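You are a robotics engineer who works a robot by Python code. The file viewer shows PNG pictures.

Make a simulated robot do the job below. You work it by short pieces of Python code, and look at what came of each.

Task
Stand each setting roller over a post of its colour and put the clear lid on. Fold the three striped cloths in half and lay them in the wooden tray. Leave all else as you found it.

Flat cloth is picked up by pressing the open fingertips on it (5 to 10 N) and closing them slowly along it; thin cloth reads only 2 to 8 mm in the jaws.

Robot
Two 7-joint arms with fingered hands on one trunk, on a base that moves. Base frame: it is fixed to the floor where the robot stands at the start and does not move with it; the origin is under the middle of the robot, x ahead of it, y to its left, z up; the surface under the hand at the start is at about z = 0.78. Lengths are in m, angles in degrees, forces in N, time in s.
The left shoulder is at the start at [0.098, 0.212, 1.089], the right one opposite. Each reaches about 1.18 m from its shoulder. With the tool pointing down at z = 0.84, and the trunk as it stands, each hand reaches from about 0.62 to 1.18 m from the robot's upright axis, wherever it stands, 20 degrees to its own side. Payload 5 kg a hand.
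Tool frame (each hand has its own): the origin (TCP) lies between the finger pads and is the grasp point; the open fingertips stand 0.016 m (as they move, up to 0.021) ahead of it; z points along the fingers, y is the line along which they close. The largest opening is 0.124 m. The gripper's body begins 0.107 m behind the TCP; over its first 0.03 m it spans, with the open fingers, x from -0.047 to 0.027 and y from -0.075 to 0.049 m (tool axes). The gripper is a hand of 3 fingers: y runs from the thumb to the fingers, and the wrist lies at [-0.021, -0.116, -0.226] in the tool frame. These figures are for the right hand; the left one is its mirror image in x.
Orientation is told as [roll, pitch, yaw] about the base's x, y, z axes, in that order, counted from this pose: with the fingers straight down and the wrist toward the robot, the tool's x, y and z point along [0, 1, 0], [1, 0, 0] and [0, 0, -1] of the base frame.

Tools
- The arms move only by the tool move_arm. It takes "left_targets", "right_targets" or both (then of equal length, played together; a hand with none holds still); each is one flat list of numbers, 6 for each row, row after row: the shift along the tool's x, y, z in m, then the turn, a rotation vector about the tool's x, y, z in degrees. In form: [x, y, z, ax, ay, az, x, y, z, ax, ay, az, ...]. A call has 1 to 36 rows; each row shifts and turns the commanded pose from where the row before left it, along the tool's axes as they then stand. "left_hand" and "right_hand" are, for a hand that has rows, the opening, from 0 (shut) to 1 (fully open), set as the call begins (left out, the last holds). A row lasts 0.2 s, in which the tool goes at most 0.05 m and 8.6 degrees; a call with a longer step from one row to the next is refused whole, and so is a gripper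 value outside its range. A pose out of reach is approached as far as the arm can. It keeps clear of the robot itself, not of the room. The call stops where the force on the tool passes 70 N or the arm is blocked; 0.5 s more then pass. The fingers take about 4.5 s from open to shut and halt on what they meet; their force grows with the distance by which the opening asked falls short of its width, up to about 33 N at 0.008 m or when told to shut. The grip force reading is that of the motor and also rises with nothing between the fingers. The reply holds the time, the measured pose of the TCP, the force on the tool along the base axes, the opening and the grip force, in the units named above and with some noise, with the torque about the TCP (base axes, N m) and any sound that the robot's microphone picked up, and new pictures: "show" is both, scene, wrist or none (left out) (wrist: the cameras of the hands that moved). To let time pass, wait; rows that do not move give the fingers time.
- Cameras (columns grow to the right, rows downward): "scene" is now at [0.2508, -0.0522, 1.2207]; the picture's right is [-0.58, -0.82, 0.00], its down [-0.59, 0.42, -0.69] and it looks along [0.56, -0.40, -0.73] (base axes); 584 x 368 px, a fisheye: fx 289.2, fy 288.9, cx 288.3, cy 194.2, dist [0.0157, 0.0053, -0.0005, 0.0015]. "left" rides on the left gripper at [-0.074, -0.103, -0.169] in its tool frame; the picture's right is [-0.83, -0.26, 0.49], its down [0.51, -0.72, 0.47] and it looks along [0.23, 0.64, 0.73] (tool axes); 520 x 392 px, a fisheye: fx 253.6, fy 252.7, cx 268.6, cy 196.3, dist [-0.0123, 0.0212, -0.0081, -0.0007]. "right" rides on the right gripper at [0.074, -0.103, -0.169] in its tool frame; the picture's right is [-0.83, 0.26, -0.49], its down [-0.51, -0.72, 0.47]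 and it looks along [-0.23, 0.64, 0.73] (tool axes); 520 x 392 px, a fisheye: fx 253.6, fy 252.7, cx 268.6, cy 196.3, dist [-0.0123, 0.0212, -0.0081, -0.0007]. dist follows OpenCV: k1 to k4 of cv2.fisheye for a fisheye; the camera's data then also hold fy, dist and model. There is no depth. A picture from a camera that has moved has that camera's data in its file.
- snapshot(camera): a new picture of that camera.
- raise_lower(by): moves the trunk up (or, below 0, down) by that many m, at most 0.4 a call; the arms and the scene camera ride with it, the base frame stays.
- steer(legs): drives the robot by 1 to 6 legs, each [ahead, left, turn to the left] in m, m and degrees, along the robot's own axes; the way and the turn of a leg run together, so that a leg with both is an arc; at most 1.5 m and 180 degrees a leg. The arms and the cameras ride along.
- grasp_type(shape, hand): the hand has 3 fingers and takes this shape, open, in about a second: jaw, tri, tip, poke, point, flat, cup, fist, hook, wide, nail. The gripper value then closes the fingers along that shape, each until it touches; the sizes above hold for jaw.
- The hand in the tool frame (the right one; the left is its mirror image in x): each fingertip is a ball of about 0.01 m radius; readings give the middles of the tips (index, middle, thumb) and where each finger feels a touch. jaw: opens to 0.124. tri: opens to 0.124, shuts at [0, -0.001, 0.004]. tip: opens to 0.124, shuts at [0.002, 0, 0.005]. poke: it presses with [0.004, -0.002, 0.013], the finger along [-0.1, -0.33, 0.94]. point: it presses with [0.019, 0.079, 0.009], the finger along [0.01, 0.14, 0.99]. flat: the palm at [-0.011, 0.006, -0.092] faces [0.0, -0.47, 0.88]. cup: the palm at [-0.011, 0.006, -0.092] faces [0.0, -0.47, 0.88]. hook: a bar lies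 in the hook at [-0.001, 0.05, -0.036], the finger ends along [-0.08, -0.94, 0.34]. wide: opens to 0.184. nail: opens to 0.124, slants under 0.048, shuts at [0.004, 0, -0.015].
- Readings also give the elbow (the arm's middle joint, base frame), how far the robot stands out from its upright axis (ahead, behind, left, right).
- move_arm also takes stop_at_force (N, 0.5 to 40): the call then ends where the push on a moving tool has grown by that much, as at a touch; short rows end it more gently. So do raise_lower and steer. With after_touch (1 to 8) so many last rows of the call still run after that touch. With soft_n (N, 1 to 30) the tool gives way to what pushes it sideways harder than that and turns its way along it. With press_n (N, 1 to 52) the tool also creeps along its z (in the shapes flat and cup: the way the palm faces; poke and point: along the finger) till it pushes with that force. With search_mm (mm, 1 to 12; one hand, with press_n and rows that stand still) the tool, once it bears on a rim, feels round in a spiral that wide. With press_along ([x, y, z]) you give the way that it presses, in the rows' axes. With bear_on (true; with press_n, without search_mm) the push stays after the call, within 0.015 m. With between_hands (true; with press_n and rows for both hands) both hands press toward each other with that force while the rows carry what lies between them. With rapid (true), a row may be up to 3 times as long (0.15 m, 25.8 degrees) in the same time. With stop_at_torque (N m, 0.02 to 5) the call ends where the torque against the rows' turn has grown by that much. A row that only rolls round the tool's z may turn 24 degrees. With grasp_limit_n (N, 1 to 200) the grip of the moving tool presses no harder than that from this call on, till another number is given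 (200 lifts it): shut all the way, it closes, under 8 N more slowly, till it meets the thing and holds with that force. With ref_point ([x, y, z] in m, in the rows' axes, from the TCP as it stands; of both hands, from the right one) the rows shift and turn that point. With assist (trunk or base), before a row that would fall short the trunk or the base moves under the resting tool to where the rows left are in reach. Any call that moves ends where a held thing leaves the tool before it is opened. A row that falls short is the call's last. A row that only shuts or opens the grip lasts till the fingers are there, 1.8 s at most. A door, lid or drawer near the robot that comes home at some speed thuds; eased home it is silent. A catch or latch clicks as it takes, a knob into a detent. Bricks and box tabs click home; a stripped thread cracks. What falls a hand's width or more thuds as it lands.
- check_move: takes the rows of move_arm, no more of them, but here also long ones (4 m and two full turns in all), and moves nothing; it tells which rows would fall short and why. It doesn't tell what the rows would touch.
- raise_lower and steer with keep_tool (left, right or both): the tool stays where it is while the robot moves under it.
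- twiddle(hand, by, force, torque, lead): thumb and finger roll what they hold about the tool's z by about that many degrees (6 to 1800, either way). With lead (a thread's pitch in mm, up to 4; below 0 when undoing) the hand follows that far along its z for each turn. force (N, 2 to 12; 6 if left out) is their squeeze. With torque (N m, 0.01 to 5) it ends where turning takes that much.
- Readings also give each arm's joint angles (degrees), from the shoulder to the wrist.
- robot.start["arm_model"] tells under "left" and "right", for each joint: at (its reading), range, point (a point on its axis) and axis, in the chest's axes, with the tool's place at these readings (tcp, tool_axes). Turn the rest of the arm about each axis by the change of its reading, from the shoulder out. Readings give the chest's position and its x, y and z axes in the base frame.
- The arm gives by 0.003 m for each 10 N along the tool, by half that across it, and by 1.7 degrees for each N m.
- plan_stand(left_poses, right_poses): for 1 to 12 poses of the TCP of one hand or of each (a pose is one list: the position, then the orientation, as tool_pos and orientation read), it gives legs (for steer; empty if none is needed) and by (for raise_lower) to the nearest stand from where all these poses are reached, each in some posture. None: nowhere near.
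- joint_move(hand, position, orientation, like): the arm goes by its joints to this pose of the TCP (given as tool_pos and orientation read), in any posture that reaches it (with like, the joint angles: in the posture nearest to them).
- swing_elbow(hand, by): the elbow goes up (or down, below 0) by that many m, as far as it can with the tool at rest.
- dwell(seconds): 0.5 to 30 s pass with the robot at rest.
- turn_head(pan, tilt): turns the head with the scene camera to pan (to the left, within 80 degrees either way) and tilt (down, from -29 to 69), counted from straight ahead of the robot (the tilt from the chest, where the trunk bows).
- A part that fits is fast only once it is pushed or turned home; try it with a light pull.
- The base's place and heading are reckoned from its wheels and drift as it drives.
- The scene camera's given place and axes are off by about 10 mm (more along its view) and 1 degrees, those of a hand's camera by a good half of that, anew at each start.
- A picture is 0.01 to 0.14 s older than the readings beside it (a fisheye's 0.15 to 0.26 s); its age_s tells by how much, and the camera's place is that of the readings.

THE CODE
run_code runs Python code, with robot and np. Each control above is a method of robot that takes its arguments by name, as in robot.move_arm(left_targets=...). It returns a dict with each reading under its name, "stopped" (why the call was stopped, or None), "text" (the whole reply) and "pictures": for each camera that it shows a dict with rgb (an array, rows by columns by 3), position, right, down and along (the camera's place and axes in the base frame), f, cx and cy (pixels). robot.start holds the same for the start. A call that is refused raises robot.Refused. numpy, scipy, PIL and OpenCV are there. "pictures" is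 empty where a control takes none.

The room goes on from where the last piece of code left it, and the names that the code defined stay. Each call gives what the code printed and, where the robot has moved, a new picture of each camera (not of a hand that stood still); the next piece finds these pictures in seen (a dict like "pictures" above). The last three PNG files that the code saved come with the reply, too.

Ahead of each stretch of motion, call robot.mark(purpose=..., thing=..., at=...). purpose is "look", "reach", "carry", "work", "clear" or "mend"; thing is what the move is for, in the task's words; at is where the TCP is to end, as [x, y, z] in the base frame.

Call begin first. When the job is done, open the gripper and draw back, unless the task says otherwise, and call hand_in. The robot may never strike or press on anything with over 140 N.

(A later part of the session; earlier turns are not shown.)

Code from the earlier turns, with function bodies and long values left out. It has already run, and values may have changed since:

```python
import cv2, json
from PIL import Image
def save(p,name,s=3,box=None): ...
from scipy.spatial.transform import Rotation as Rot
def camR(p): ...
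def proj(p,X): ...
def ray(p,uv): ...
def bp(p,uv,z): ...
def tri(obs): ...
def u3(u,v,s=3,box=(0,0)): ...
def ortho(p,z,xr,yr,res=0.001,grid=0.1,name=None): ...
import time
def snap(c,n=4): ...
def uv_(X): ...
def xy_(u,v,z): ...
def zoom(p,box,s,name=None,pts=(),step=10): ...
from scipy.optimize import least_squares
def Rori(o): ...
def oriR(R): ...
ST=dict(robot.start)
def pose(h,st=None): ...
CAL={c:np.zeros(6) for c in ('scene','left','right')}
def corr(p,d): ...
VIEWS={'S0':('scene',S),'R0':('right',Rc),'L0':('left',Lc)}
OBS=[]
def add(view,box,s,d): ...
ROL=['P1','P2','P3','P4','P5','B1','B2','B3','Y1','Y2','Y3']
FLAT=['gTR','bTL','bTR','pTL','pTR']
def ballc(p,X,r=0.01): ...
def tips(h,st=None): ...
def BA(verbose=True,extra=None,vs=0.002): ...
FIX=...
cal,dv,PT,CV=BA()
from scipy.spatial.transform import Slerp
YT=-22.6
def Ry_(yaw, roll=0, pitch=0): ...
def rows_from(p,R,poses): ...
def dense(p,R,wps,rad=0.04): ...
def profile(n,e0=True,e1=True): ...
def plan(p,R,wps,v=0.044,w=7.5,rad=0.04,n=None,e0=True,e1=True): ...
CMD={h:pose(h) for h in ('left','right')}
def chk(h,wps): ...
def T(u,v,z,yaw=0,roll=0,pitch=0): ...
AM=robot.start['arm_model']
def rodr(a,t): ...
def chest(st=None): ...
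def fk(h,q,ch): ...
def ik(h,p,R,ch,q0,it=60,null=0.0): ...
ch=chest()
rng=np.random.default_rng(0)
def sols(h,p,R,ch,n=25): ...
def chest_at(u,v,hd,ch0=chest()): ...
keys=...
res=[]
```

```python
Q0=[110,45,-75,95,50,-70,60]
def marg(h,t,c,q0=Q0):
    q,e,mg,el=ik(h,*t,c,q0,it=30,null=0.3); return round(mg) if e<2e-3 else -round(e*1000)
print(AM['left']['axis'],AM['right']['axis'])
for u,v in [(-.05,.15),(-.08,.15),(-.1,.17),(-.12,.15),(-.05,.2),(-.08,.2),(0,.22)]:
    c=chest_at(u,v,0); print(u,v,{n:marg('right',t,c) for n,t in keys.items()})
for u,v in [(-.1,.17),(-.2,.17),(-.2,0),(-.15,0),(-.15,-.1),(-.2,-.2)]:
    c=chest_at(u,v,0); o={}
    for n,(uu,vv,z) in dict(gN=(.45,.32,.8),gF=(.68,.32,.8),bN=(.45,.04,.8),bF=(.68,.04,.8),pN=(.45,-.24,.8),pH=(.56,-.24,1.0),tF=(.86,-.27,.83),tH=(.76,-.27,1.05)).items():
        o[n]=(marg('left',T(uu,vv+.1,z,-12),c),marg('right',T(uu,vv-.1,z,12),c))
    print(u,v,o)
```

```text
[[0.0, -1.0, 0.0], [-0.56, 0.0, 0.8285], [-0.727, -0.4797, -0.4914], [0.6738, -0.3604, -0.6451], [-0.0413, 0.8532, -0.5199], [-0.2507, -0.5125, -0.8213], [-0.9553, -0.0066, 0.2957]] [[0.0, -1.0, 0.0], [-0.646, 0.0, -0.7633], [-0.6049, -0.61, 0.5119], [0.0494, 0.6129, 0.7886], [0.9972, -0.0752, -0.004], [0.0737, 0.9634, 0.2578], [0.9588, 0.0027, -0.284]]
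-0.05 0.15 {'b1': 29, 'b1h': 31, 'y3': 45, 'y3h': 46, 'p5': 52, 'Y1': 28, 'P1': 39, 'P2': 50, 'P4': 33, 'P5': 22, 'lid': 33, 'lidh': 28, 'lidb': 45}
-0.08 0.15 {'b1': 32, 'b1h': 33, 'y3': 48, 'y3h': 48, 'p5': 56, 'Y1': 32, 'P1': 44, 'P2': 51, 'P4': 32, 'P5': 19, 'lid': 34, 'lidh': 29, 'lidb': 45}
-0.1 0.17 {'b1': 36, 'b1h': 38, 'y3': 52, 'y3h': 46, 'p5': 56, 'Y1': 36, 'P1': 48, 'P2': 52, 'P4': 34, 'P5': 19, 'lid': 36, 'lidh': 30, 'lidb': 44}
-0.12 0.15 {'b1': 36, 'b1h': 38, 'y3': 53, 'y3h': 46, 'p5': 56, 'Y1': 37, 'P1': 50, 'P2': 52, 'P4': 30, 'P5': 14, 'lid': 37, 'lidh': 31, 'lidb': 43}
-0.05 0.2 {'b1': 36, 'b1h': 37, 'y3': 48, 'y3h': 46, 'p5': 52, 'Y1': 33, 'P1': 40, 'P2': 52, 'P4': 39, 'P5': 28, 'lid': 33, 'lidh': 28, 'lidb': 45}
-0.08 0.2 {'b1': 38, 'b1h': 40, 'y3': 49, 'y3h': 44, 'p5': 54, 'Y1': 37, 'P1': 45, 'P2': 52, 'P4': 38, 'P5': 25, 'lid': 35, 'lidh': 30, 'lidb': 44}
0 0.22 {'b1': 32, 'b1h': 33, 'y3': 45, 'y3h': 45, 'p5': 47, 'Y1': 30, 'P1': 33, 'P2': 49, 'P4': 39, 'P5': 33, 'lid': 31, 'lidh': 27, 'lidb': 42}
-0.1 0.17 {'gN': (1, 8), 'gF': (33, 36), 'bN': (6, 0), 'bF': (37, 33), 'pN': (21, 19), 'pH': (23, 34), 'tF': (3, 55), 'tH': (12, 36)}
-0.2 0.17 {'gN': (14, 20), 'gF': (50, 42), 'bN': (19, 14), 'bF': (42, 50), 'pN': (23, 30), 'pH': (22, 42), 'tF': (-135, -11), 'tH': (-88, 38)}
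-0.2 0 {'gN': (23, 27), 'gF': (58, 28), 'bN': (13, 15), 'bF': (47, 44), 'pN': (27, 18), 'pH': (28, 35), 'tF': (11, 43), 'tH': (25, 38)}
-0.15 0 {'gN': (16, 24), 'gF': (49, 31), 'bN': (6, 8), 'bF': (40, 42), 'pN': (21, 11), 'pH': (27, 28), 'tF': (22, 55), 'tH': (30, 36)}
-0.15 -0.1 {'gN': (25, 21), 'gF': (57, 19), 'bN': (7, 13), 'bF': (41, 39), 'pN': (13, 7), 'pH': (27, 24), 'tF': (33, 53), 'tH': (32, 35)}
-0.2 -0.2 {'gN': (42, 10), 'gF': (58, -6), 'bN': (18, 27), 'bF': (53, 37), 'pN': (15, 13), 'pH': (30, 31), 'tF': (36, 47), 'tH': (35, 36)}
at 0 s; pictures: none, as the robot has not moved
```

```python
LOG=[]
def upd(r,show=True):
    for k,v in r.items():
        if k not in('pictures','text','stopped'): ST[k]=v
    LOG.append(r['text'])
    if show: print(r['text'])
    return r
robot.mark(purpose='look',thing='floor to the left of the robot',at=list(pose('right')[0]))
r=upd(robot.turn_head(pan=70,tilt=62))
save(r['pictures']['scene'],'a.png',2)
```

```text
clock: 2.2
left_tool_pos: [0.8322, 0.0299, 1.0382]
left_orientation: [0.5, 0.2, 0.0]
left_ft_force: [0.1, 0.0, 0.1]
left_torque: [0.01, 0.03, 0.0]
left_grip_width: 0.1237
left_gripper_force: 0.1
left_shape: jaw
left_fingertips: [[-0.0091, 0.0709, 0.0037], [0.0159, 0.072, 0.0049], [-0.0001, -0.072, 0.002]]
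left_joint angles: [124.1, 28.7, -65.7, 97.1, 56.9, -96.9, 58.8]
left_elbow: [0.5339, 0.413, 1.089]
right_tool_pos: [0.523, -0.5607, 0.9843]
right_orientation: [0.3, -0.5, -0.1]
right_ft_force: [0.1, 0.0, -0.1]
right_torque: [0.01, 0.0, 0.0]
right_grip_width: 0.1237
right_gripper_force: 0.0
right_shape: jaw
right_fingertips: [[0.0084, 0.0712, 0.0035], [-0.0154, 0.0726, 0.006], [-0.0004, -0.0716, 0.0021]]
right_joint angles: [49.8, 142.4, -39.3, 124.0, -37.1, 16.9, 164.7]
right_elbow: [0.0391, -0.5222, 1.4498]
trunk travel left (down, up): [-0.278, 0.286]
robot x, y, heading: [-0.001, -0.0029, 0.2]
stands out: [0.93, 0.3, 0.5, 0.67]
chest position: [0.0823, 0.0, 1.1004]
chest axes: [[0.8087, 0.0001, -0.5883], [-0.0001, 1.0, 0.0], [0.5883, 0.0001, 0.8087]]
head pan, tilt: [69.9, 62.1]
at 2 s; pictures: scene, a.png
```

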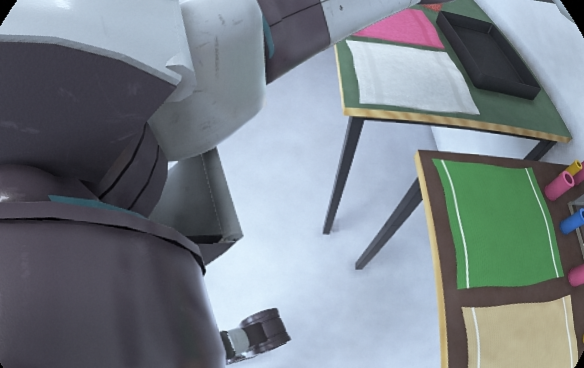

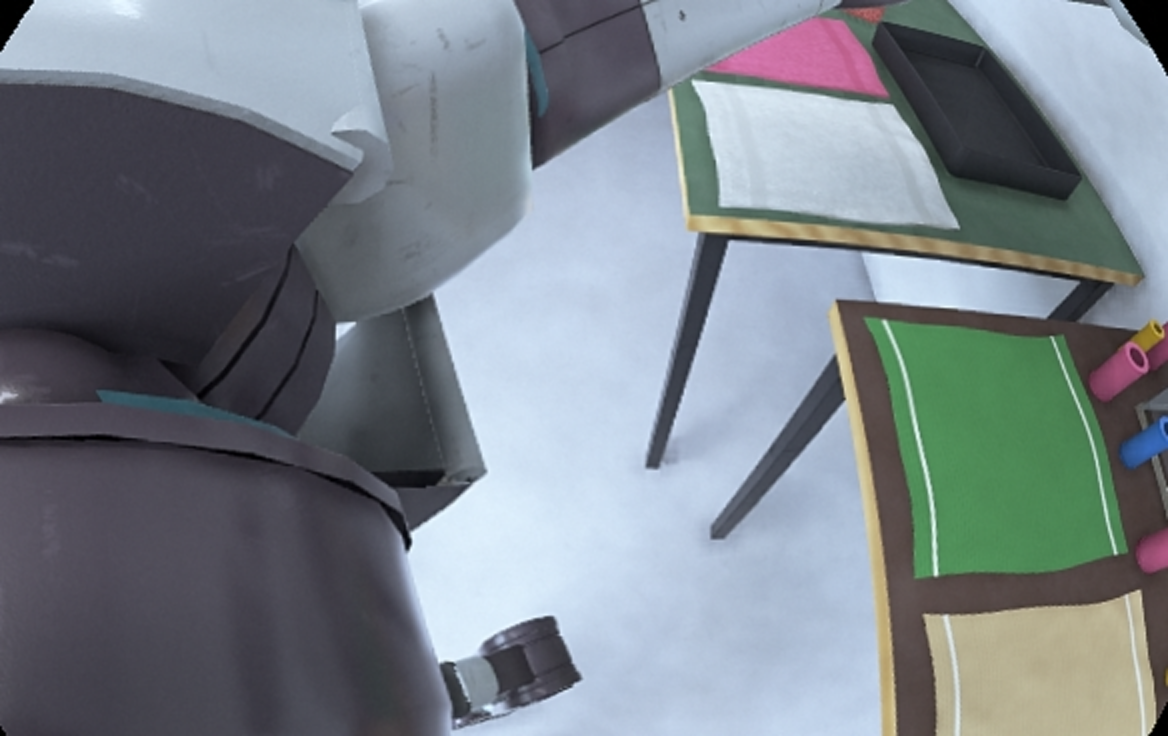

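```python
S1=snap('scene',4); C=corr(S1,CAL['scene']); print(C['position'],C['along'])
for z in (0.2,0.3,0.4,0.5):
    print(z,[uv_(bp(C,u3(*q,2),z))[:2].round(2) for q in [(485,472),(432,298),(385,488),(412,530),(345,325)]])
print('wheel',bp(C,u3(580,675,2),0.06),bp(C,u3(555,618,2),0.08),'legs',uv_(bp(C,u3(718,538,2),0)),uv_(bp(C,u3(653,467,2),0)))
im=zoom(S1,(140,120,320,368),5); Image.fromarray((255*(im/255.)**0.6).astype(np.uint8)).save('a.png')
```

```text
[0.20094696 0.07033808 1.20218307] [ 0.15028467  0.44748187 -0.88157501]
0.2 [array([-0.04,  0.5 ]), array([-0.21,  0.9 ]), array([-0.23,  0.45]), array([-0.17,  0.38]), array([-0.41,  0.82])]
0.3 [array([-0.02,  0.46]), array([-0.17,  0.82]), array([-0.19,  0.42]), array([-0.13,  0.35]), array([-0.35,  0.75])]
0.4 [array([-0.  ,  0.43]), array([-0.14,  0.75]), array([-0.15,  0.39]), array([-0.1 ,  0.33]), array([-0.29,  0.69])]
0.5 [array([0.02, 0.39]), array([-0.1 ,  0.67]), array([-0.12,  0.36]), array([-0.07,  0.31]), array([-0.24,  0.62])]
wheel [0.18901658 0.07261977 0.06      ] [0.18275638 0.1919306  0.08      ] legs [0.42963212 0.43262106 0.        ] [0.28963513 0.5935115  0.        ]
at 2 s; pictures: a.png
```

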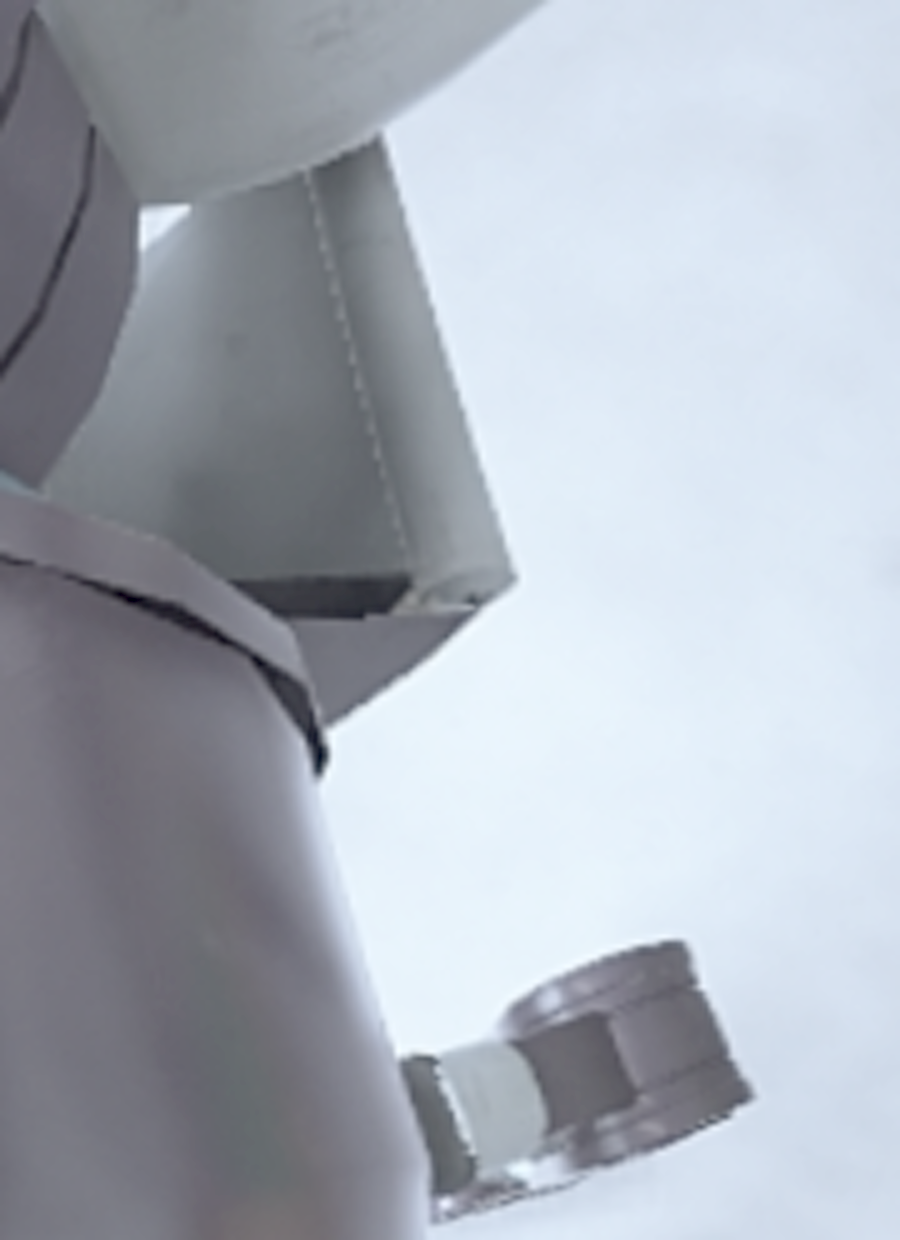

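```python
r=upd(robot.turn_head(pan=45,tilt=62),False)
S2=snap('scene',3); save(S2,'a.png',2); print(S2['position'])
```

```text
[0.2276 0.0504 1.1989]
at 4 s; pictures: scene, a.png
```

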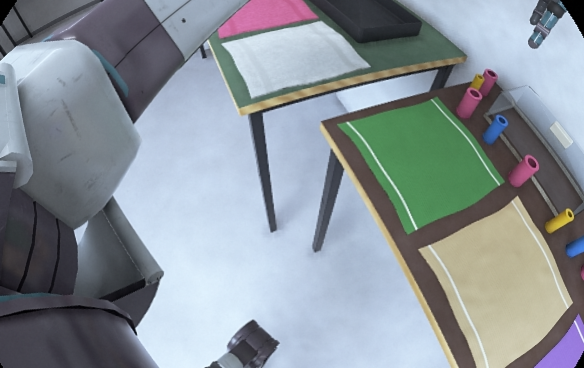

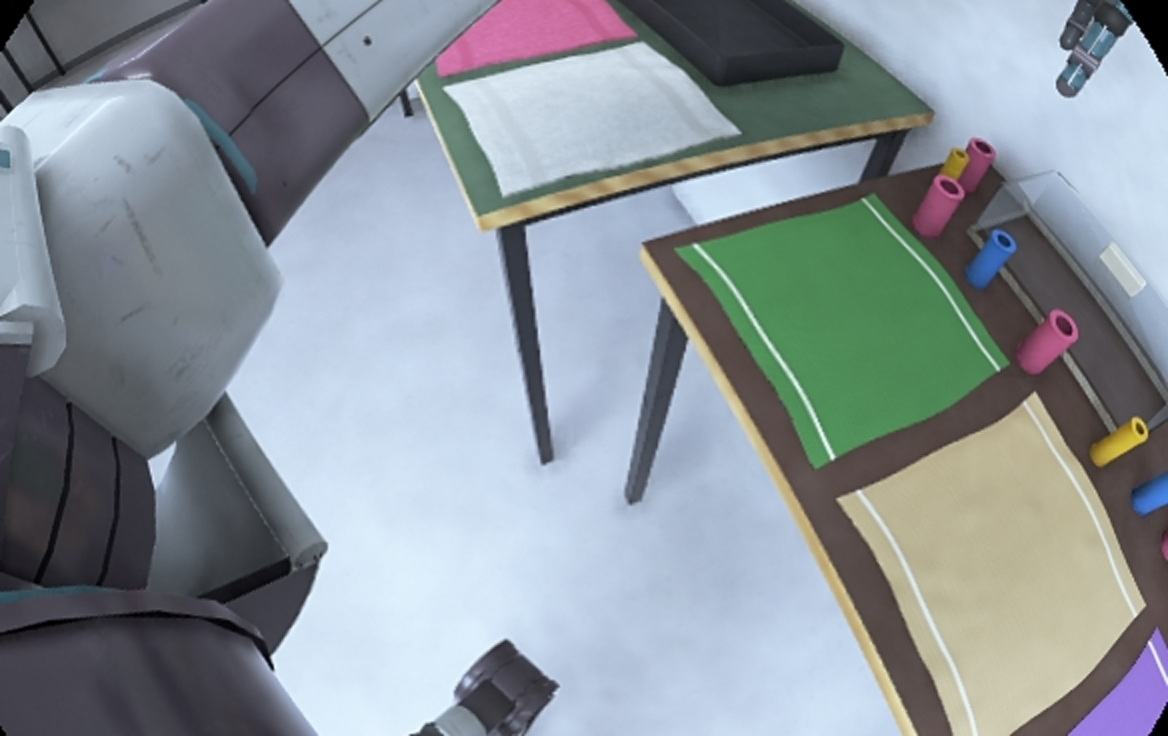

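```python
C1=corr(S1,CAL['scene']); C2=corr(S2,CAL['scene'])
print(tri([(C1,u3(485,472,2)),(C2,u3(328,545,2))]))
print(tri([(C1,u3(718,538,2)),(C2,u3(633,503,2))]))
```

```text
(array([0.19115858, 0.14976264, 1.00519667]), [array([-0. ,  0.2]), array([-0. , -0.2])])
(array([0.50656136, 0.20870124, 0.18687244]), [array([-0.,  0.]), array([-0., -0.])])
at 4 s; pictures: none, as the robot has not moved
```

```python
robot.mark(purpose='reach',thing='setting rollers (stand squared to the table)',at=list(xy_(.443,-.39,.984)))
upd(robot.turn_head(pan=-24,tilt=42),False)
r=upd(robot.steer(legs=[[-0.045,0.186,-22.8]]))
CMD={h:pose(h) for h in ('left','right')}
S3=snap('scene',4); R3=snap('right',4); L3=snap('left',4)
print(uv_([*ST['robot x, y, heading'][:2],0]))
save(S3,'a.png',3); save(R3,'b.png',3); save(L3,'c.png',3)
```

```text
clock: 8.1
left_tool_pos: [0.7727, -0.0995, 1.0381]
left_orientation: [0.5, 0.2, -22.6]
left_ft_force: [-0.1, 0.2, 0.1]
left_torque: [-0.03, -0.02, 0.0]
left_grip_width: 0.1237
left_gripper_force: 0.0
left_shape: jaw
left_fingertips: [[-0.0091, 0.0709, 0.0037], [0.0159, 0.072, 0.0049], [-0.0001, -0.072, 0.002]]
left_joint angles: [124.1, 28.7, -65.8, 97.1, 56.9, -96.9, 58.8]
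left_elbow: [0.644, 0.368, 1.089]
right_tool_pos: [0.2605, -0.5263, 0.9849]
right_orientation: [0.2, -0.5, -22.7]
right_ft_force: [0.0, 0.1, 0.1]
right_torque: [-0.02, -0.01, 0.0]
right_grip_width: 0.1237
right_gripper_force: 0.1
right_shape: jaw
right_fingertips: [[0.0084, 0.0712, 0.0035], [-0.0154, 0.0726, 0.006], [-0.0004, -0.0716, 0.0021]]
right_joint angles: [49.8, 142.4, -39.3, 124.0, -37.1, 16.9, 164.7]
right_elbow: [-0.1718, -0.3051, 1.4501]
trunk travel left (down, up): [-0.278, 0.286]
robot x, y, heading: [-0.0094, 0.1904, -22.7]
stands out: [0.93, 0.3, 0.51, 0.67]
chest position: [0.0689, 0.1605, 1.1005]
chest axes: [[0.7467, -0.3107, -0.5881], [0.3838, 0.9234, -0.0004], [0.5432, -0.2254, 0.8088]]
head pan, tilt: [-23.9, 42.0]
[-0.08184801  0.17216685  0.        ]
at 8 s; pictures: scene, right, left, a.png, b.png, c.png
```

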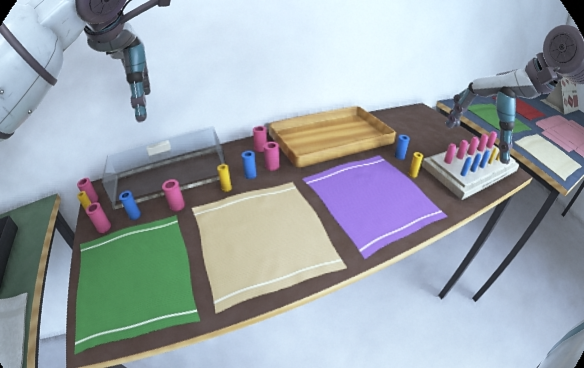

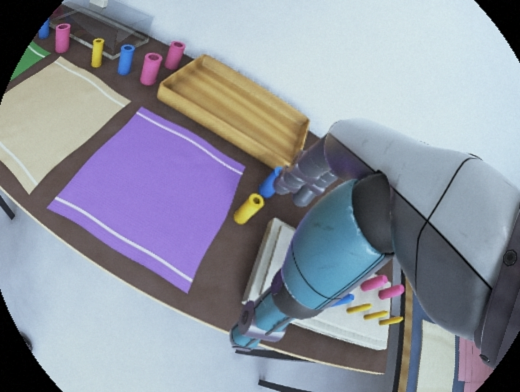

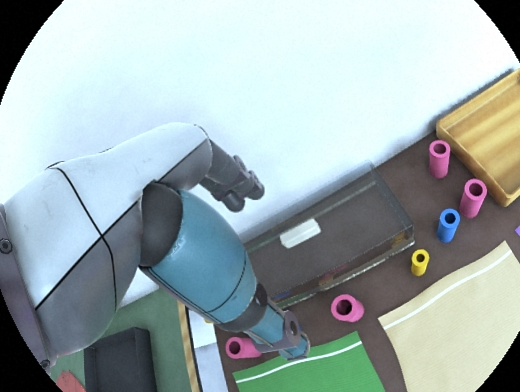

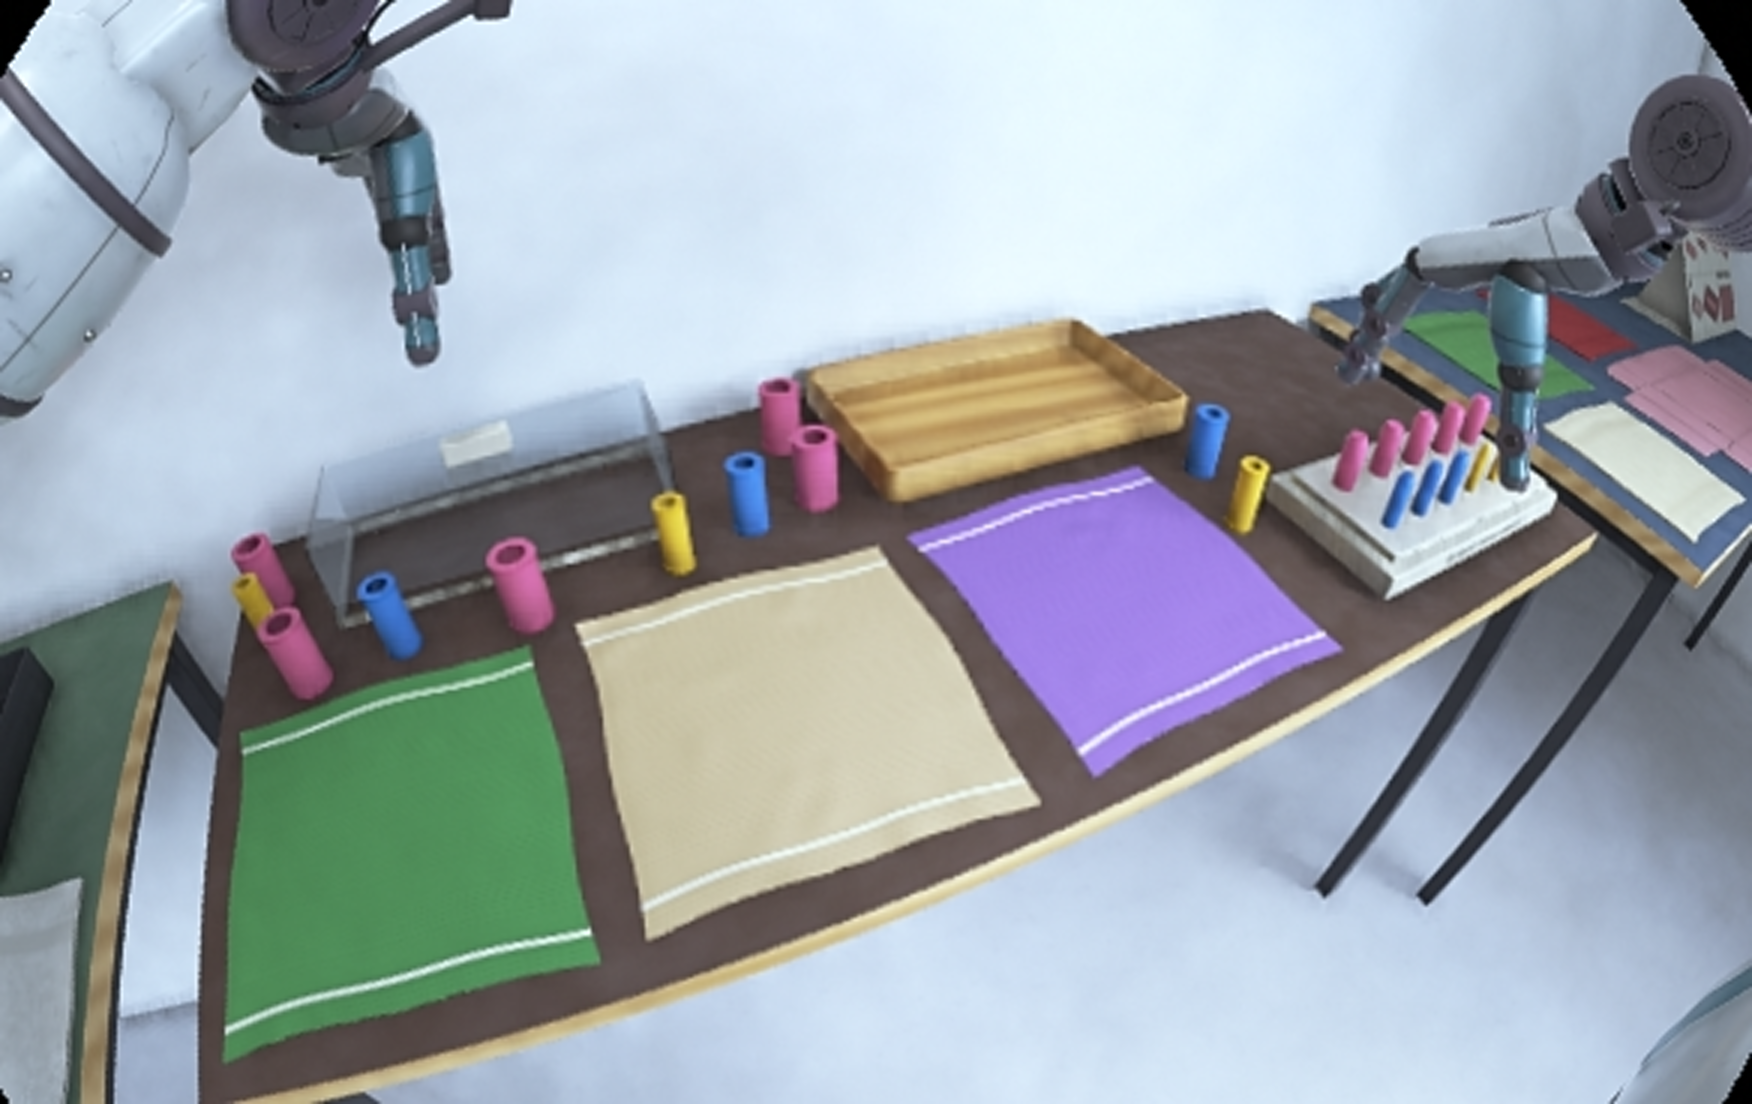

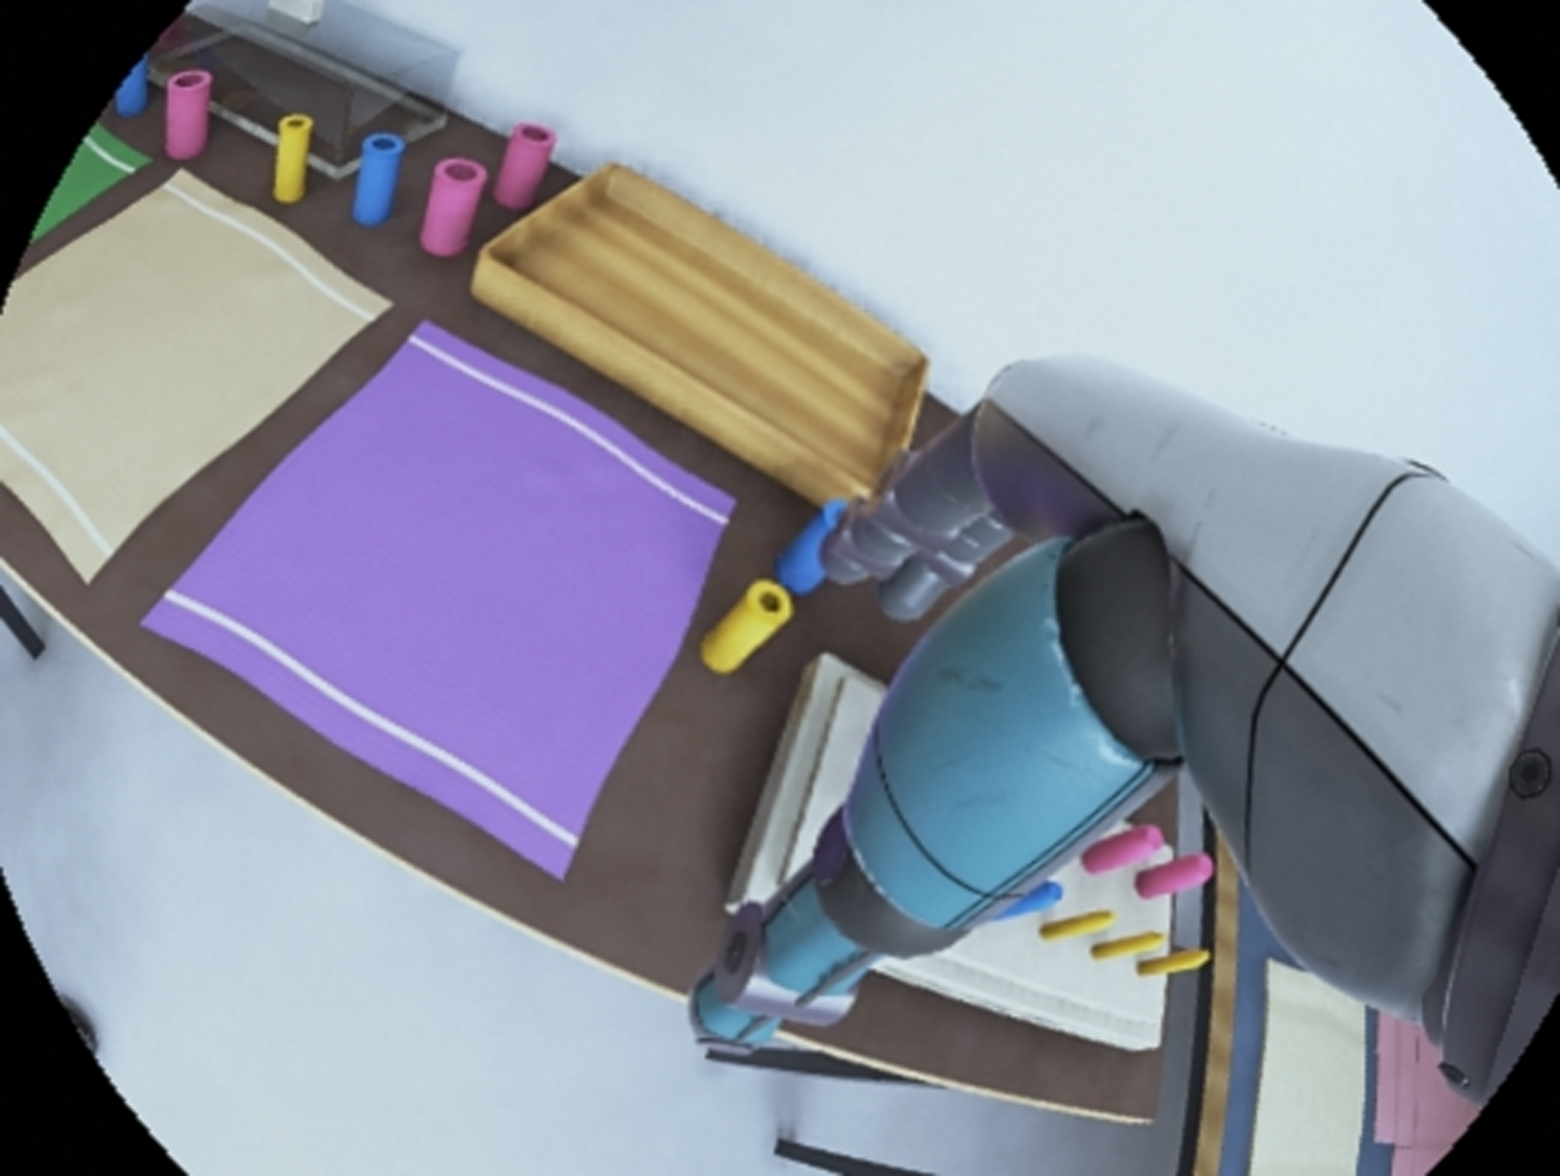

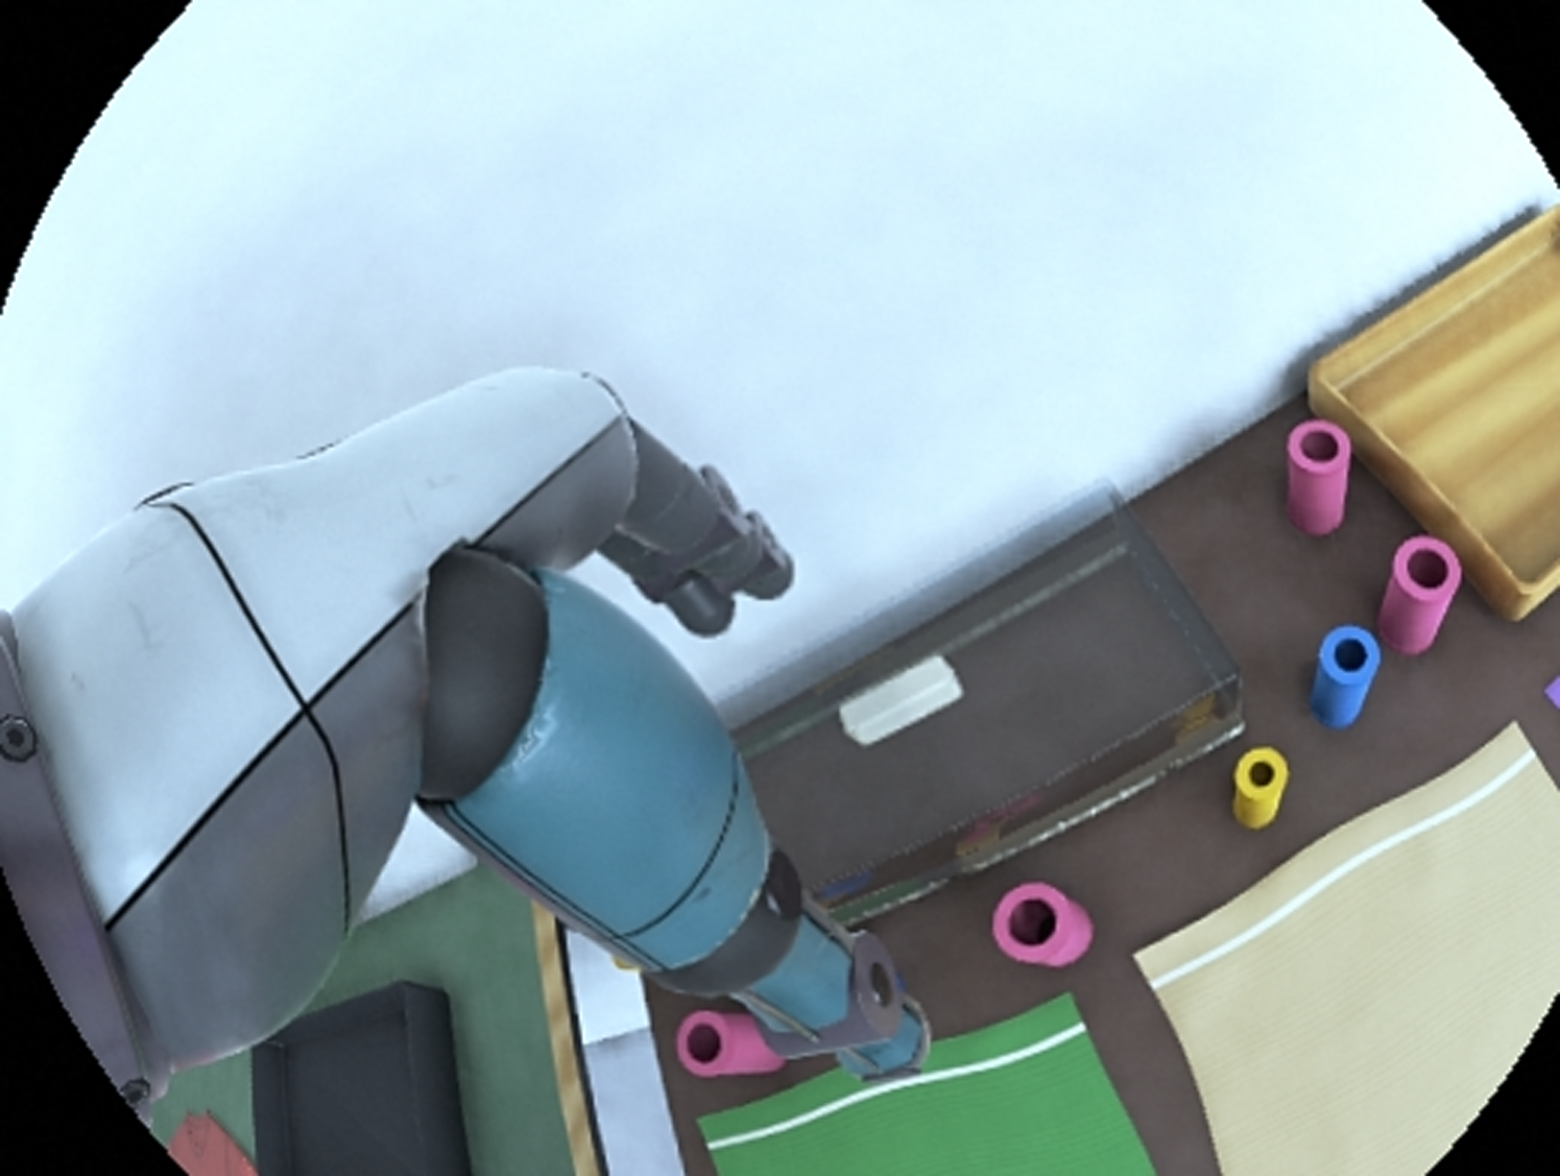

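```python
from scipy import ndimage as ndi
def hole(p,uv,rp):
    s=6; w=int(np.ceil(rp*1.9))+1; x0,y0=int(round(uv[0]))-w,int(round(uv[1]))-w
    g=cv2.resize(p['rgb'][y0:y0+2*w+1,x0:x0+2*w+1].max(2).astype(np.float32),None,fx=s,fy=s,interpolation=cv2.INTER_CUBIC)
    yy,xx=np.mgrid[:g.shape[0],:g.shape[1]]; c=(np.array(uv)-[x0,y0]+.5)*s-.5; d=np.hypot(xx-c[0],yy-c[1])
    hi=np.percentile(g[d<rp*1.6*s],80); lo=np.percentile(g[d<rp*.7*s],50)
    lab,n=ndi.label(g<(hi+lo)/2); l=lab[int(c[1]),int(c[0])]
    if l==0: return None
    m=lab==l
    if m[0].any() or m[-1].any() or m[:,0].any() or m[:,-1].any(): return None
    return (np.array([xx[m].mean(),yy[m].mean()])+.5)/s-.5+[x0,y0]
HR={'P':.0105,'B':.0072,'Y':.0052}
def addholes(view,box,s,d):
    p=VIEWS[view][1]
    for n,(a,b) in d.items():
        uv=u3(a,b,s,box); rp=HR[n[0]]*p['f']/np.linalg.norm(PT[n]-p['position']); h=hole(p,uv,rp)
        if h is None or np.linalg.norm(h-uv)>1.2: print('manual',view,n,h,uv); h=uv
        OBS.append((view,n,h))
GRP={'S0':1,'R0':1,'L0':1}; TIE=[('R0','R3',-22.7),('L0','L3',-22.7),('S0','S3',-22.7)]
def BA(verbose=True,extra=None,vs=0.002):
    global GO
    names=sorted({n for _,n,_ in OBS}); vn=list(VIEWS); cams=list(CAL)
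    X0=[]
    for n in names:
        ob=[(corr(VIEWS[v][1],CAL[VIEWS[v][0]]),uv) for v,m,uv in OBS if m==n]
        X0.append(PT[n] if n in PT else tri(ob)[0] if len(ob)>1 else bp(*ob[0],0.85))
    x0=np.r_[np.concatenate([CAL[c] for c in cams]),np.zeros(6*len(vn)),np.ravel(X0),0,0,0,0.85,0.785]
    def unpack(x):
        cal={c:x[6*i:6*i+6] for i,c in enumerate(cams)}
        dv={v:x[18+6*i:24+6*i] for i,v in enumerate(vn)}
        k=18+6*len(vn); P={n:x[k+3*i:k+3*i+3] for i,n in enumerate(names)}
        return cal,dv,P
    def cams_(cal,dv,g=None):
        C={}
        for v in vn:
            q=corr(VIEWS[v][1],cal[VIEWS[v][0]]+np.r_[0,0,0,dv[v][3:]]); q['position']=q['position']+dv[v][:3]
            if g is not None and v in GRP:
                G=rodr([0,0,1],g[2]); q['position']=G@q['position']+[g[0],g[1],0]
                for k in('right','down','along'): q[k]=G@q[k]
            C[v]=q
        return C
    byv={v:[(n,uv) for w,n,uv in OBS if w==v] for v in vn}
    def f(x):
        cal,dv,P=unpack(x); g=x[-5:-2]; C=cams_(cal,dv,g); r=[]
        for v in vn:
            if byv[v]: r.append(((proj(C[v],[P[n] for n,_ in byv[v]])-[uv for _,uv in byv[v]])/0.3).ravel())
        for v,X,uv,sg,w in FIX:
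            if v==w: r.append((proj(corr(VIEWS[v][1],cal[VIEWS[v][0]]),X)-uv)/sg)
            else:
                Y=X+dv[w][:3]
                if v in GRP: Y=rodr([0,0,1],g[2])@Y+[g[0],g[1],0]
                r.append((proj(C[v],Y)-uv)/sg)
        for c in cams:
            k=1 if c=='scene' else .6
            r.append(cal[c]/(k*np.r_[.006,.006,.01,.012,.012,.012]))
        for v in vn: r.append(dv[v]/np.r_[vs,vs,vs,.003,.003,.003])
        for a,b,an,*sg in TIE:
            sg=sg[0] if sg else .0005
            r.append((rodr([0,0,1],np.radians(an))@dv[a][:3]-dv[b][:3])/sg); r.append((dv[a][3:]-dv[b][3:])/(2.5*sg))
        r.append(g/[.01,.01,.02])
        r.append([(P[n][2]-x[-2])/.0004 for n in ROL if n in P]); r.append([(P[n][2]-x[-1])/.002 for n in FLAT if n in P])
        r.append([(x[-1]-0.783)/0.006])
        if extra: r.append(extra(P))
        return np.concatenate(r)
    s=least_squares(f,x0,loss='soft_l1',f_scale=2,x_scale=0.01,max_nfev=25)
    cal,dv,P=unpack(s.x); GO=s.x[-5:-2]; C=cams_(cal,dv,GO)
    if verbose:
        for c in cams: print(c,(cal[c][:3]*1000).round(1),np.degrees(cal[c][3:]).round(2))
        for v in vn:
            if byv[v]:
                e=proj(C[v],[P[n] for n,_ in byv[v]])-[uv for _,uv in byv[v]]; i=np.argmax(np.abs(e).max(1))
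                print(v,(dv[v][:3]*1000).round(1),np.degrees(dv[v][3:]).round(2),'rms',np.sqrt((e**2).mean()).round(2),'worst',byv[v][i][0],e[i].round(1))
        print('ztop,zflat',s.x[-2:].round(4),'drift',GO.round(4))
    return cal,dv,P,C
VIEWS.update(S3=('scene',S3),R3=('right',R3),L3=('left',L3))
addholes('S3',(0,0),3,dict(P5=(250,545),Y3=(244,583),P4=(279,622),B3=(377,584),P3=(511,552),Y2=(668,499),B2=(744,462),P1=(814,436),P2=(778,386),B1=(1210,412),Y1=(1255,464)))
add('S3',(0,0),3,dict(gTR=(531,645),bTL=(575,623),bTR=(879,546),pTL=(906,534),pTR=(1139,466)))
addholes('R3',(0,0),3,dict(P3=(190,80),Y2=(296,122),B2=(384,144),P1=(461,171),P2=(533,134),Y1=(770,602)))
add('R3',(0,0),3,dict(gTR=(152,160),bTL=(181,168),bTR=(393,303),pTL=(426,319),pTR=(737,501)))
addholes('L3',(0,0),3,dict(P4=(704,1043),P3=(1033,921),Y2=(1262,773),B2=(1350,654),P1=(1427,568),P2=(1319,445)))
add('L3',(0,0),3,dict(gTR=(1071,993),bTL=(1133,955),bTR=(1515,721)))
t0=time.time(); cal,dv,PT,CV=BA(); CAL.update(cal); print(time.time()-t0)
for n in ROL: print(n,PT[n].round(4),uv_(PT[n]).round(4))
zoom(R3,(310,250,430,360),10,'a.png');
```

```text
manual S3 B1 None [403. 137.]
scene [-3.6 -3.6 -0.8] [ 0.33 -0.52  0.44]
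left [-2.7 -4.   6.9] [ 0.51  0.54 -0.71]
right [ 4.  -1.2  8.1] [-0.44 -0.53 -0.19]
S0 [ 0.4 -0.   0.3] [ 0.04 -0.04  0.03] rms 0.19 worst P5 [-0.5 -0.3]
R0 [-0.4 -0.3 -1.4] [-0.05 -0.02 -0.01] rms 0.14 worst pTL [ 0.1 -0.4]
L0 [0.  0.4 1.1] [-0.03  0.06 -0.04] rms 0.09 worst P5 [0.2 0.1]
S3 [ 0.3 -0.2 -0. ] [-0.02  0.01 -0.  ] rms 0.23 worst B1 [0.8 0.1]
R3 [-0.5 -0.  -1.4] [-0.06 -0.05 -0.03] rms 0.12 worst pTL [-0.2  0.2]
L3 [0.2 0.2 1.1] [-0.    0.06 -0.07] rms 0.12 worst gTR [-0.1 -0.3]
ztop,zflat [0.8474 0.7864] drift [-0.0015 -0.0003  0.003 ]
1.013256311416626
P1 [ 0.686  -0.3572  0.8473] [ 0.7706 -0.0662  0.8473]
P2 [ 0.7738 -0.3951  0.8477] [ 0.8662 -0.0674  0.8477]
P3 [ 0.742  -0.098   0.8473] [0.7227 0.1946 0.8473]
P4 [0.8173 0.0789 0.8474] [0.7243 0.3869 0.8474]
P5 [0.9493 0.0728 0.8474] [0.8484 0.432  0.8474]
B1 [ 0.4564 -0.6428  0.8473] [ 0.6684 -0.418   0.8473]
B2 [ 0.6992 -0.2923  0.8476] [ 0.7578 -0.0012  0.8476]
B3 [ 0.7936 -0.0022  0.8473] [0.7335 0.303  0.8473]
Y1 [ 0.3887 -0.5879  0.8474] [ 0.5847 -0.3933  0.8474]
Y2 [ 0.7028 -0.2183  0.8474] [0.7327 0.0686 0.8474]
Y3 [0.8979 0.0909 0.8473] [0.794  0.429  0.8473]
at 8 s; pictures: a.png
```

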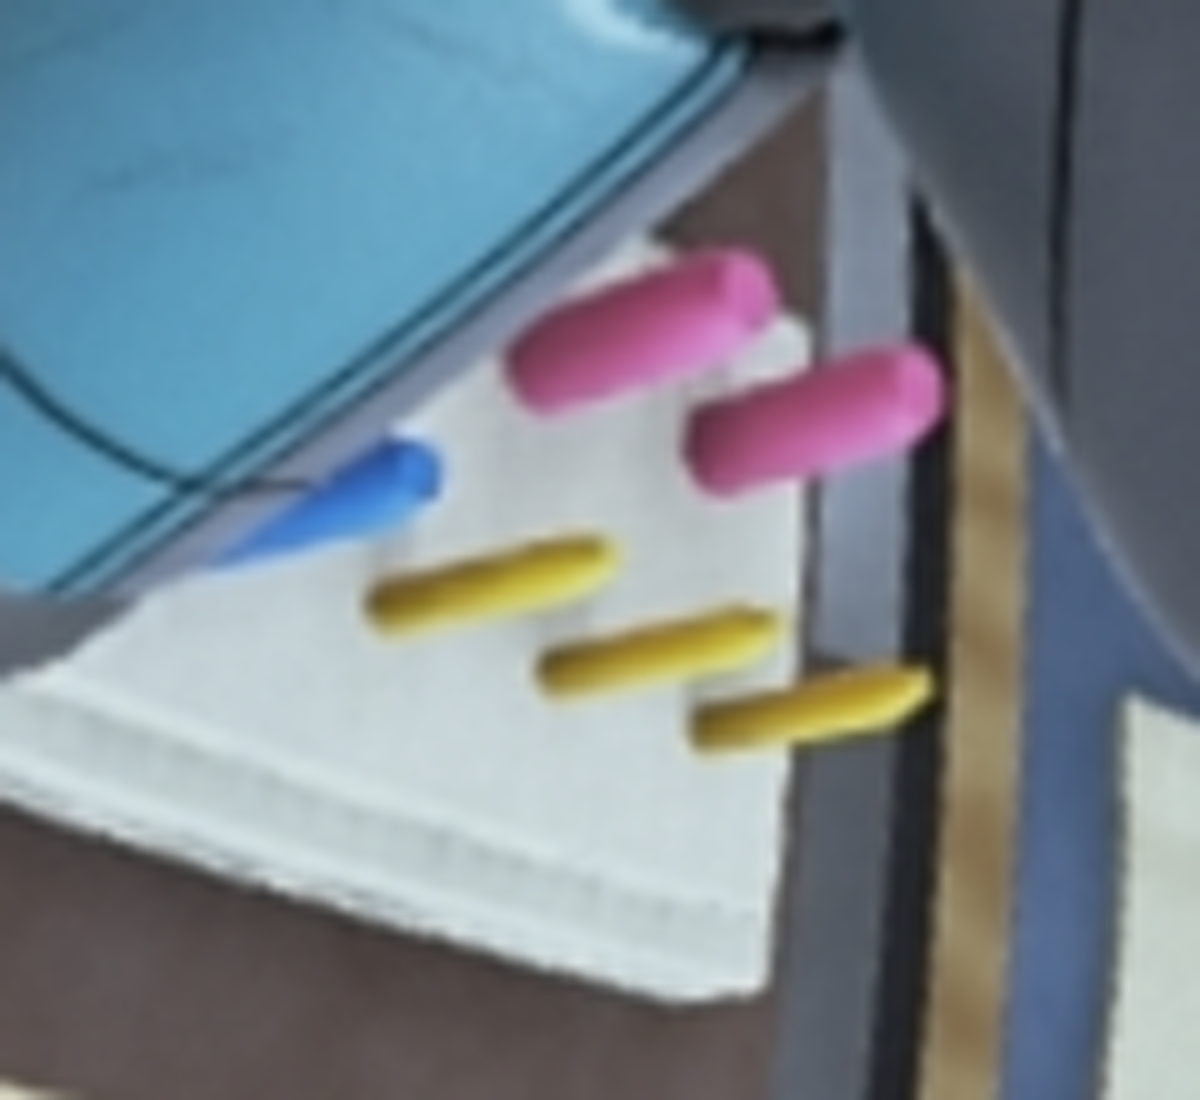

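```python
ch=chest(); qn=np.array(ST['right_joint angles'])
def U(t): return uv_(t).round(3)
for tgt in [T(.64,-.418,.97),T(.62,-.418,1.0)]:
  for q,mg,el in sols('right',*tgt,ch,40):
    path=[fk('right',qn+(q-qn)*t,ch) for t in np.linspace(0,1,21)]
    tp=np.array([[uv_(p+R@np.array(f)) for f in ST['right_fingertips']] for p,R,_,_ in path])
    print(q.round(0),round(mg),U(el),'tips min',tp.reshape(-1,3).min(0).round(3),'max',tp.reshape(-1,3).max(0).round(3))
  print()
ps=plan(*CMD['right'],[T(.668,-.418,.97),T(.668,-.418,.83),T(.668,-.418,.95),T(.492,-.586,.95),T(.492,-.586,.865),T(.492,-.586,.95),T(.77,-.067,.95,10),T(.77,-.067,.83,10)],rad=0,v=.06,w=10)
print(len(ps)); chk('right',ps[:36]);
```

```text
[  8.  99.  34.  99.  89. -59.  16.] 45 [ 0.088 -0.507  1.156] tips min [ 0.371 -0.442  0.964] max [ 0.794 -0.305  1.107]
[110.  84. -59.  99.  81. -69.  15.] 45 [ 0.101 -0.51   1.084] tips min [ 0.371 -0.629  0.956] max [ 0.713 -0.377  1.132]
[ 79.  78. -21.  99.  76. -77.  13.] 38 [ 0.118 -0.502  1.029] tips min [ 0.371 -0.581  0.964] max [ 0.721 -0.373  1.166]
[142.  -9.  95.  99. 111.  86.  88.] 14 [4.78e-01 1.00e-03 1.22e+00] tips min [-0.164 -0.746  0.93 ] max [ 0.713 -0.079  1.654]
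[136.  -9.  88.  99. -63. -92. -89.] 14 [0.489 0.002 1.173] tips min [ 0.053 -0.859  0.964] max [ 0.713 -0.221  1.756]
[   6.   98.   36.   99.  -91.   59. -164.] 8 [ 0.089 -0.507  1.153] tips min [ 0.371 -0.449  0.926] max [ 0.727 -0.229  1.071]
[ 107.   84.  -56.   99.  -99.   69. -165.] 7 [ 0.102 -0.509  1.081] tips min [ 0.37  -0.555  0.924] max [ 0.713 -0.359  1.066]
[ 16. 146. -23.  99.   8.  19. 133.] 1 [ 0.181 -0.313  1.446] tips min [ 0.371 -0.438  0.964] max [ 0.713 -0.377  0.988]

[  1.  95.  47. 100.  87. -66.  15.] 44 [ 0.077 -0.511  1.132] tips min [ 0.371 -0.436  0.98 ] max [ 0.802 -0.278  1.128]
[100.  85. -45. 100.  82. -73.  15.] 42 [ 0.091 -0.511  1.082] tips min [ 0.371 -0.615  0.98 ] max [ 0.694 -0.377  1.159]
[144.  -9.  93. 100. 109.  88.  88.] 14 [0.473 0.003 1.237] tips min [-0.166 -0.728  0.953] max [ 0.693 -0.073  1.645]
[  28.  102.   14.  100.  -86.   58. -165.] 7 [ 0.067 -0.503  1.19 ] tips min [ 0.371 -0.473  0.944] max [ 0.698 -0.274  1.097]
[ 100.   85.  -45.  100.  -98.   73. -165.] 7 [ 0.092 -0.511  1.081] tips min [ 0.371 -0.538  0.942] max [ 0.693 -0.35   1.087]
[ 21. 147. -25. 100.   4.  21. 136.] 0 [ 0.152 -0.31   1.46 ] tips min [ 0.371 -0.438  0.98 ] max [ 0.692 -0.377  1.   ]

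29
right hand would fall short: row 23, 24, 25, 26, 27, 28, 29 (row 23: joint 2, 7 at its end (1 is at the shoulder); short by 0.031 m and 1.0 degrees; another posture of the arm reaches the last pose; with assist the robot looks for a place from which the rows are in reach)
right fingertips at the last pose, as now bent (base frame): [[0.756, -0.364, 0.826], [0.752, -0.389, 0.825], [0.615, -0.342, 0.828]]
at 8 s; pictures: scene
```

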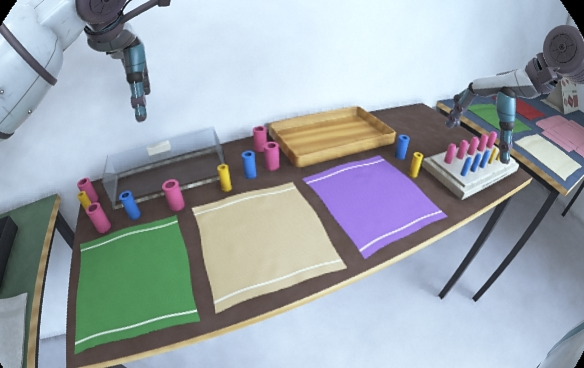

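```python
tgt=T(.655,-.415,.955)
q,e,mg,el=ik('right',*tgt,ch,[100,78,-48,99,80,-72,15]); print(q.round(0),e,U(el))
path=[fk('right',qn+(q-qn)*t,ch) for t in np.linspace(0,1,21)]
tp=np.array([[uv_(p+R@np.array(f)) for f in ST['right_fingertips']] for p,R,_,_ in path]); print(tp.reshape(-1,3).min(0),tp.reshape(-1,3).max(0))
def fl(x): return [float(a) for a in x]
robot.mark(purpose='reach',thing='blue setting roller',at=fl(tgt[0]))
r=upd(robot.joint_move(hand='right',position=fl(tgt[0]),orientation=fl(oriR(tgt[1])),like=fl(q)))
CMD['right']=pose('right')
R4=snap('right',4); S4=snap('scene',4)
save(R4,'a.png',3)
```

```text
[ 99.  81. -48.  97.  79. -69.  15.] 2.1617203750642503e-08 [ 0.117 -0.506  1.065]
[ 0.37136695 -0.61658656  0.94825683] [ 0.72759999 -0.37747178  1.13441793]
clock: 12.4
left_tool_pos: [0.7725, -0.1004, 1.0382]
left_orientation: [0.5, 0.2, -22.6]
left_ft_force: [-0.1, 0.0, 0.0]
left_torque: [0.0, -0.02, 0.0]
left_grip_width: 0.1237
left_gripper_force: 0.1
left_shape: jaw
left_fingertips: [[-0.0091, 0.0709, 0.0037], [0.0159, 0.072, 0.0049], [-0.0001, -0.072, 0.002]]
left_joint angles: [124.1, 28.7, -65.7, 97.1, 56.9, -96.9, 58.8]
left_elbow: [0.645, 0.3671, 1.088]
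right_tool_pos: [0.4448, -0.6354, 0.9546]
right_orientation: [0.0, -0.2, -22.7]
right_ft_force: [0.1, 0.1, 0.0]
right_torque: [-0.02, 0.01, -0.01]
right_grip_width: 0.1237
right_gripper_force: 0.0
right_shape: jaw
right_fingertips: [[0.0084, 0.0712, 0.0035], [-0.0154, 0.0726, 0.006], [-0.0004, -0.0716, 0.0021]]
right_joint angles: [95.5, 81.0, -44.3, 97.4, 78.2, -69.9, 14.6]
right_elbow: [-0.0859, -0.5119, 1.0599]
trunk travel left (down, up): [-0.278, 0.286]
robot x, y, heading: [-0.0094, 0.1905, -22.7]
stands out: [0.93, 0.3, 0.5, 0.76]
chest position: [0.0689, 0.16, 1.1002]
chest axes: [[0.7466, -0.3104, -0.5884], [0.384, 0.9233, 0.0001], [0.5433, -0.226, 0.8085]]
head pan, tilt: [-23.9, 42.0]
at 12 s; pictures: scene, right, a.png
```

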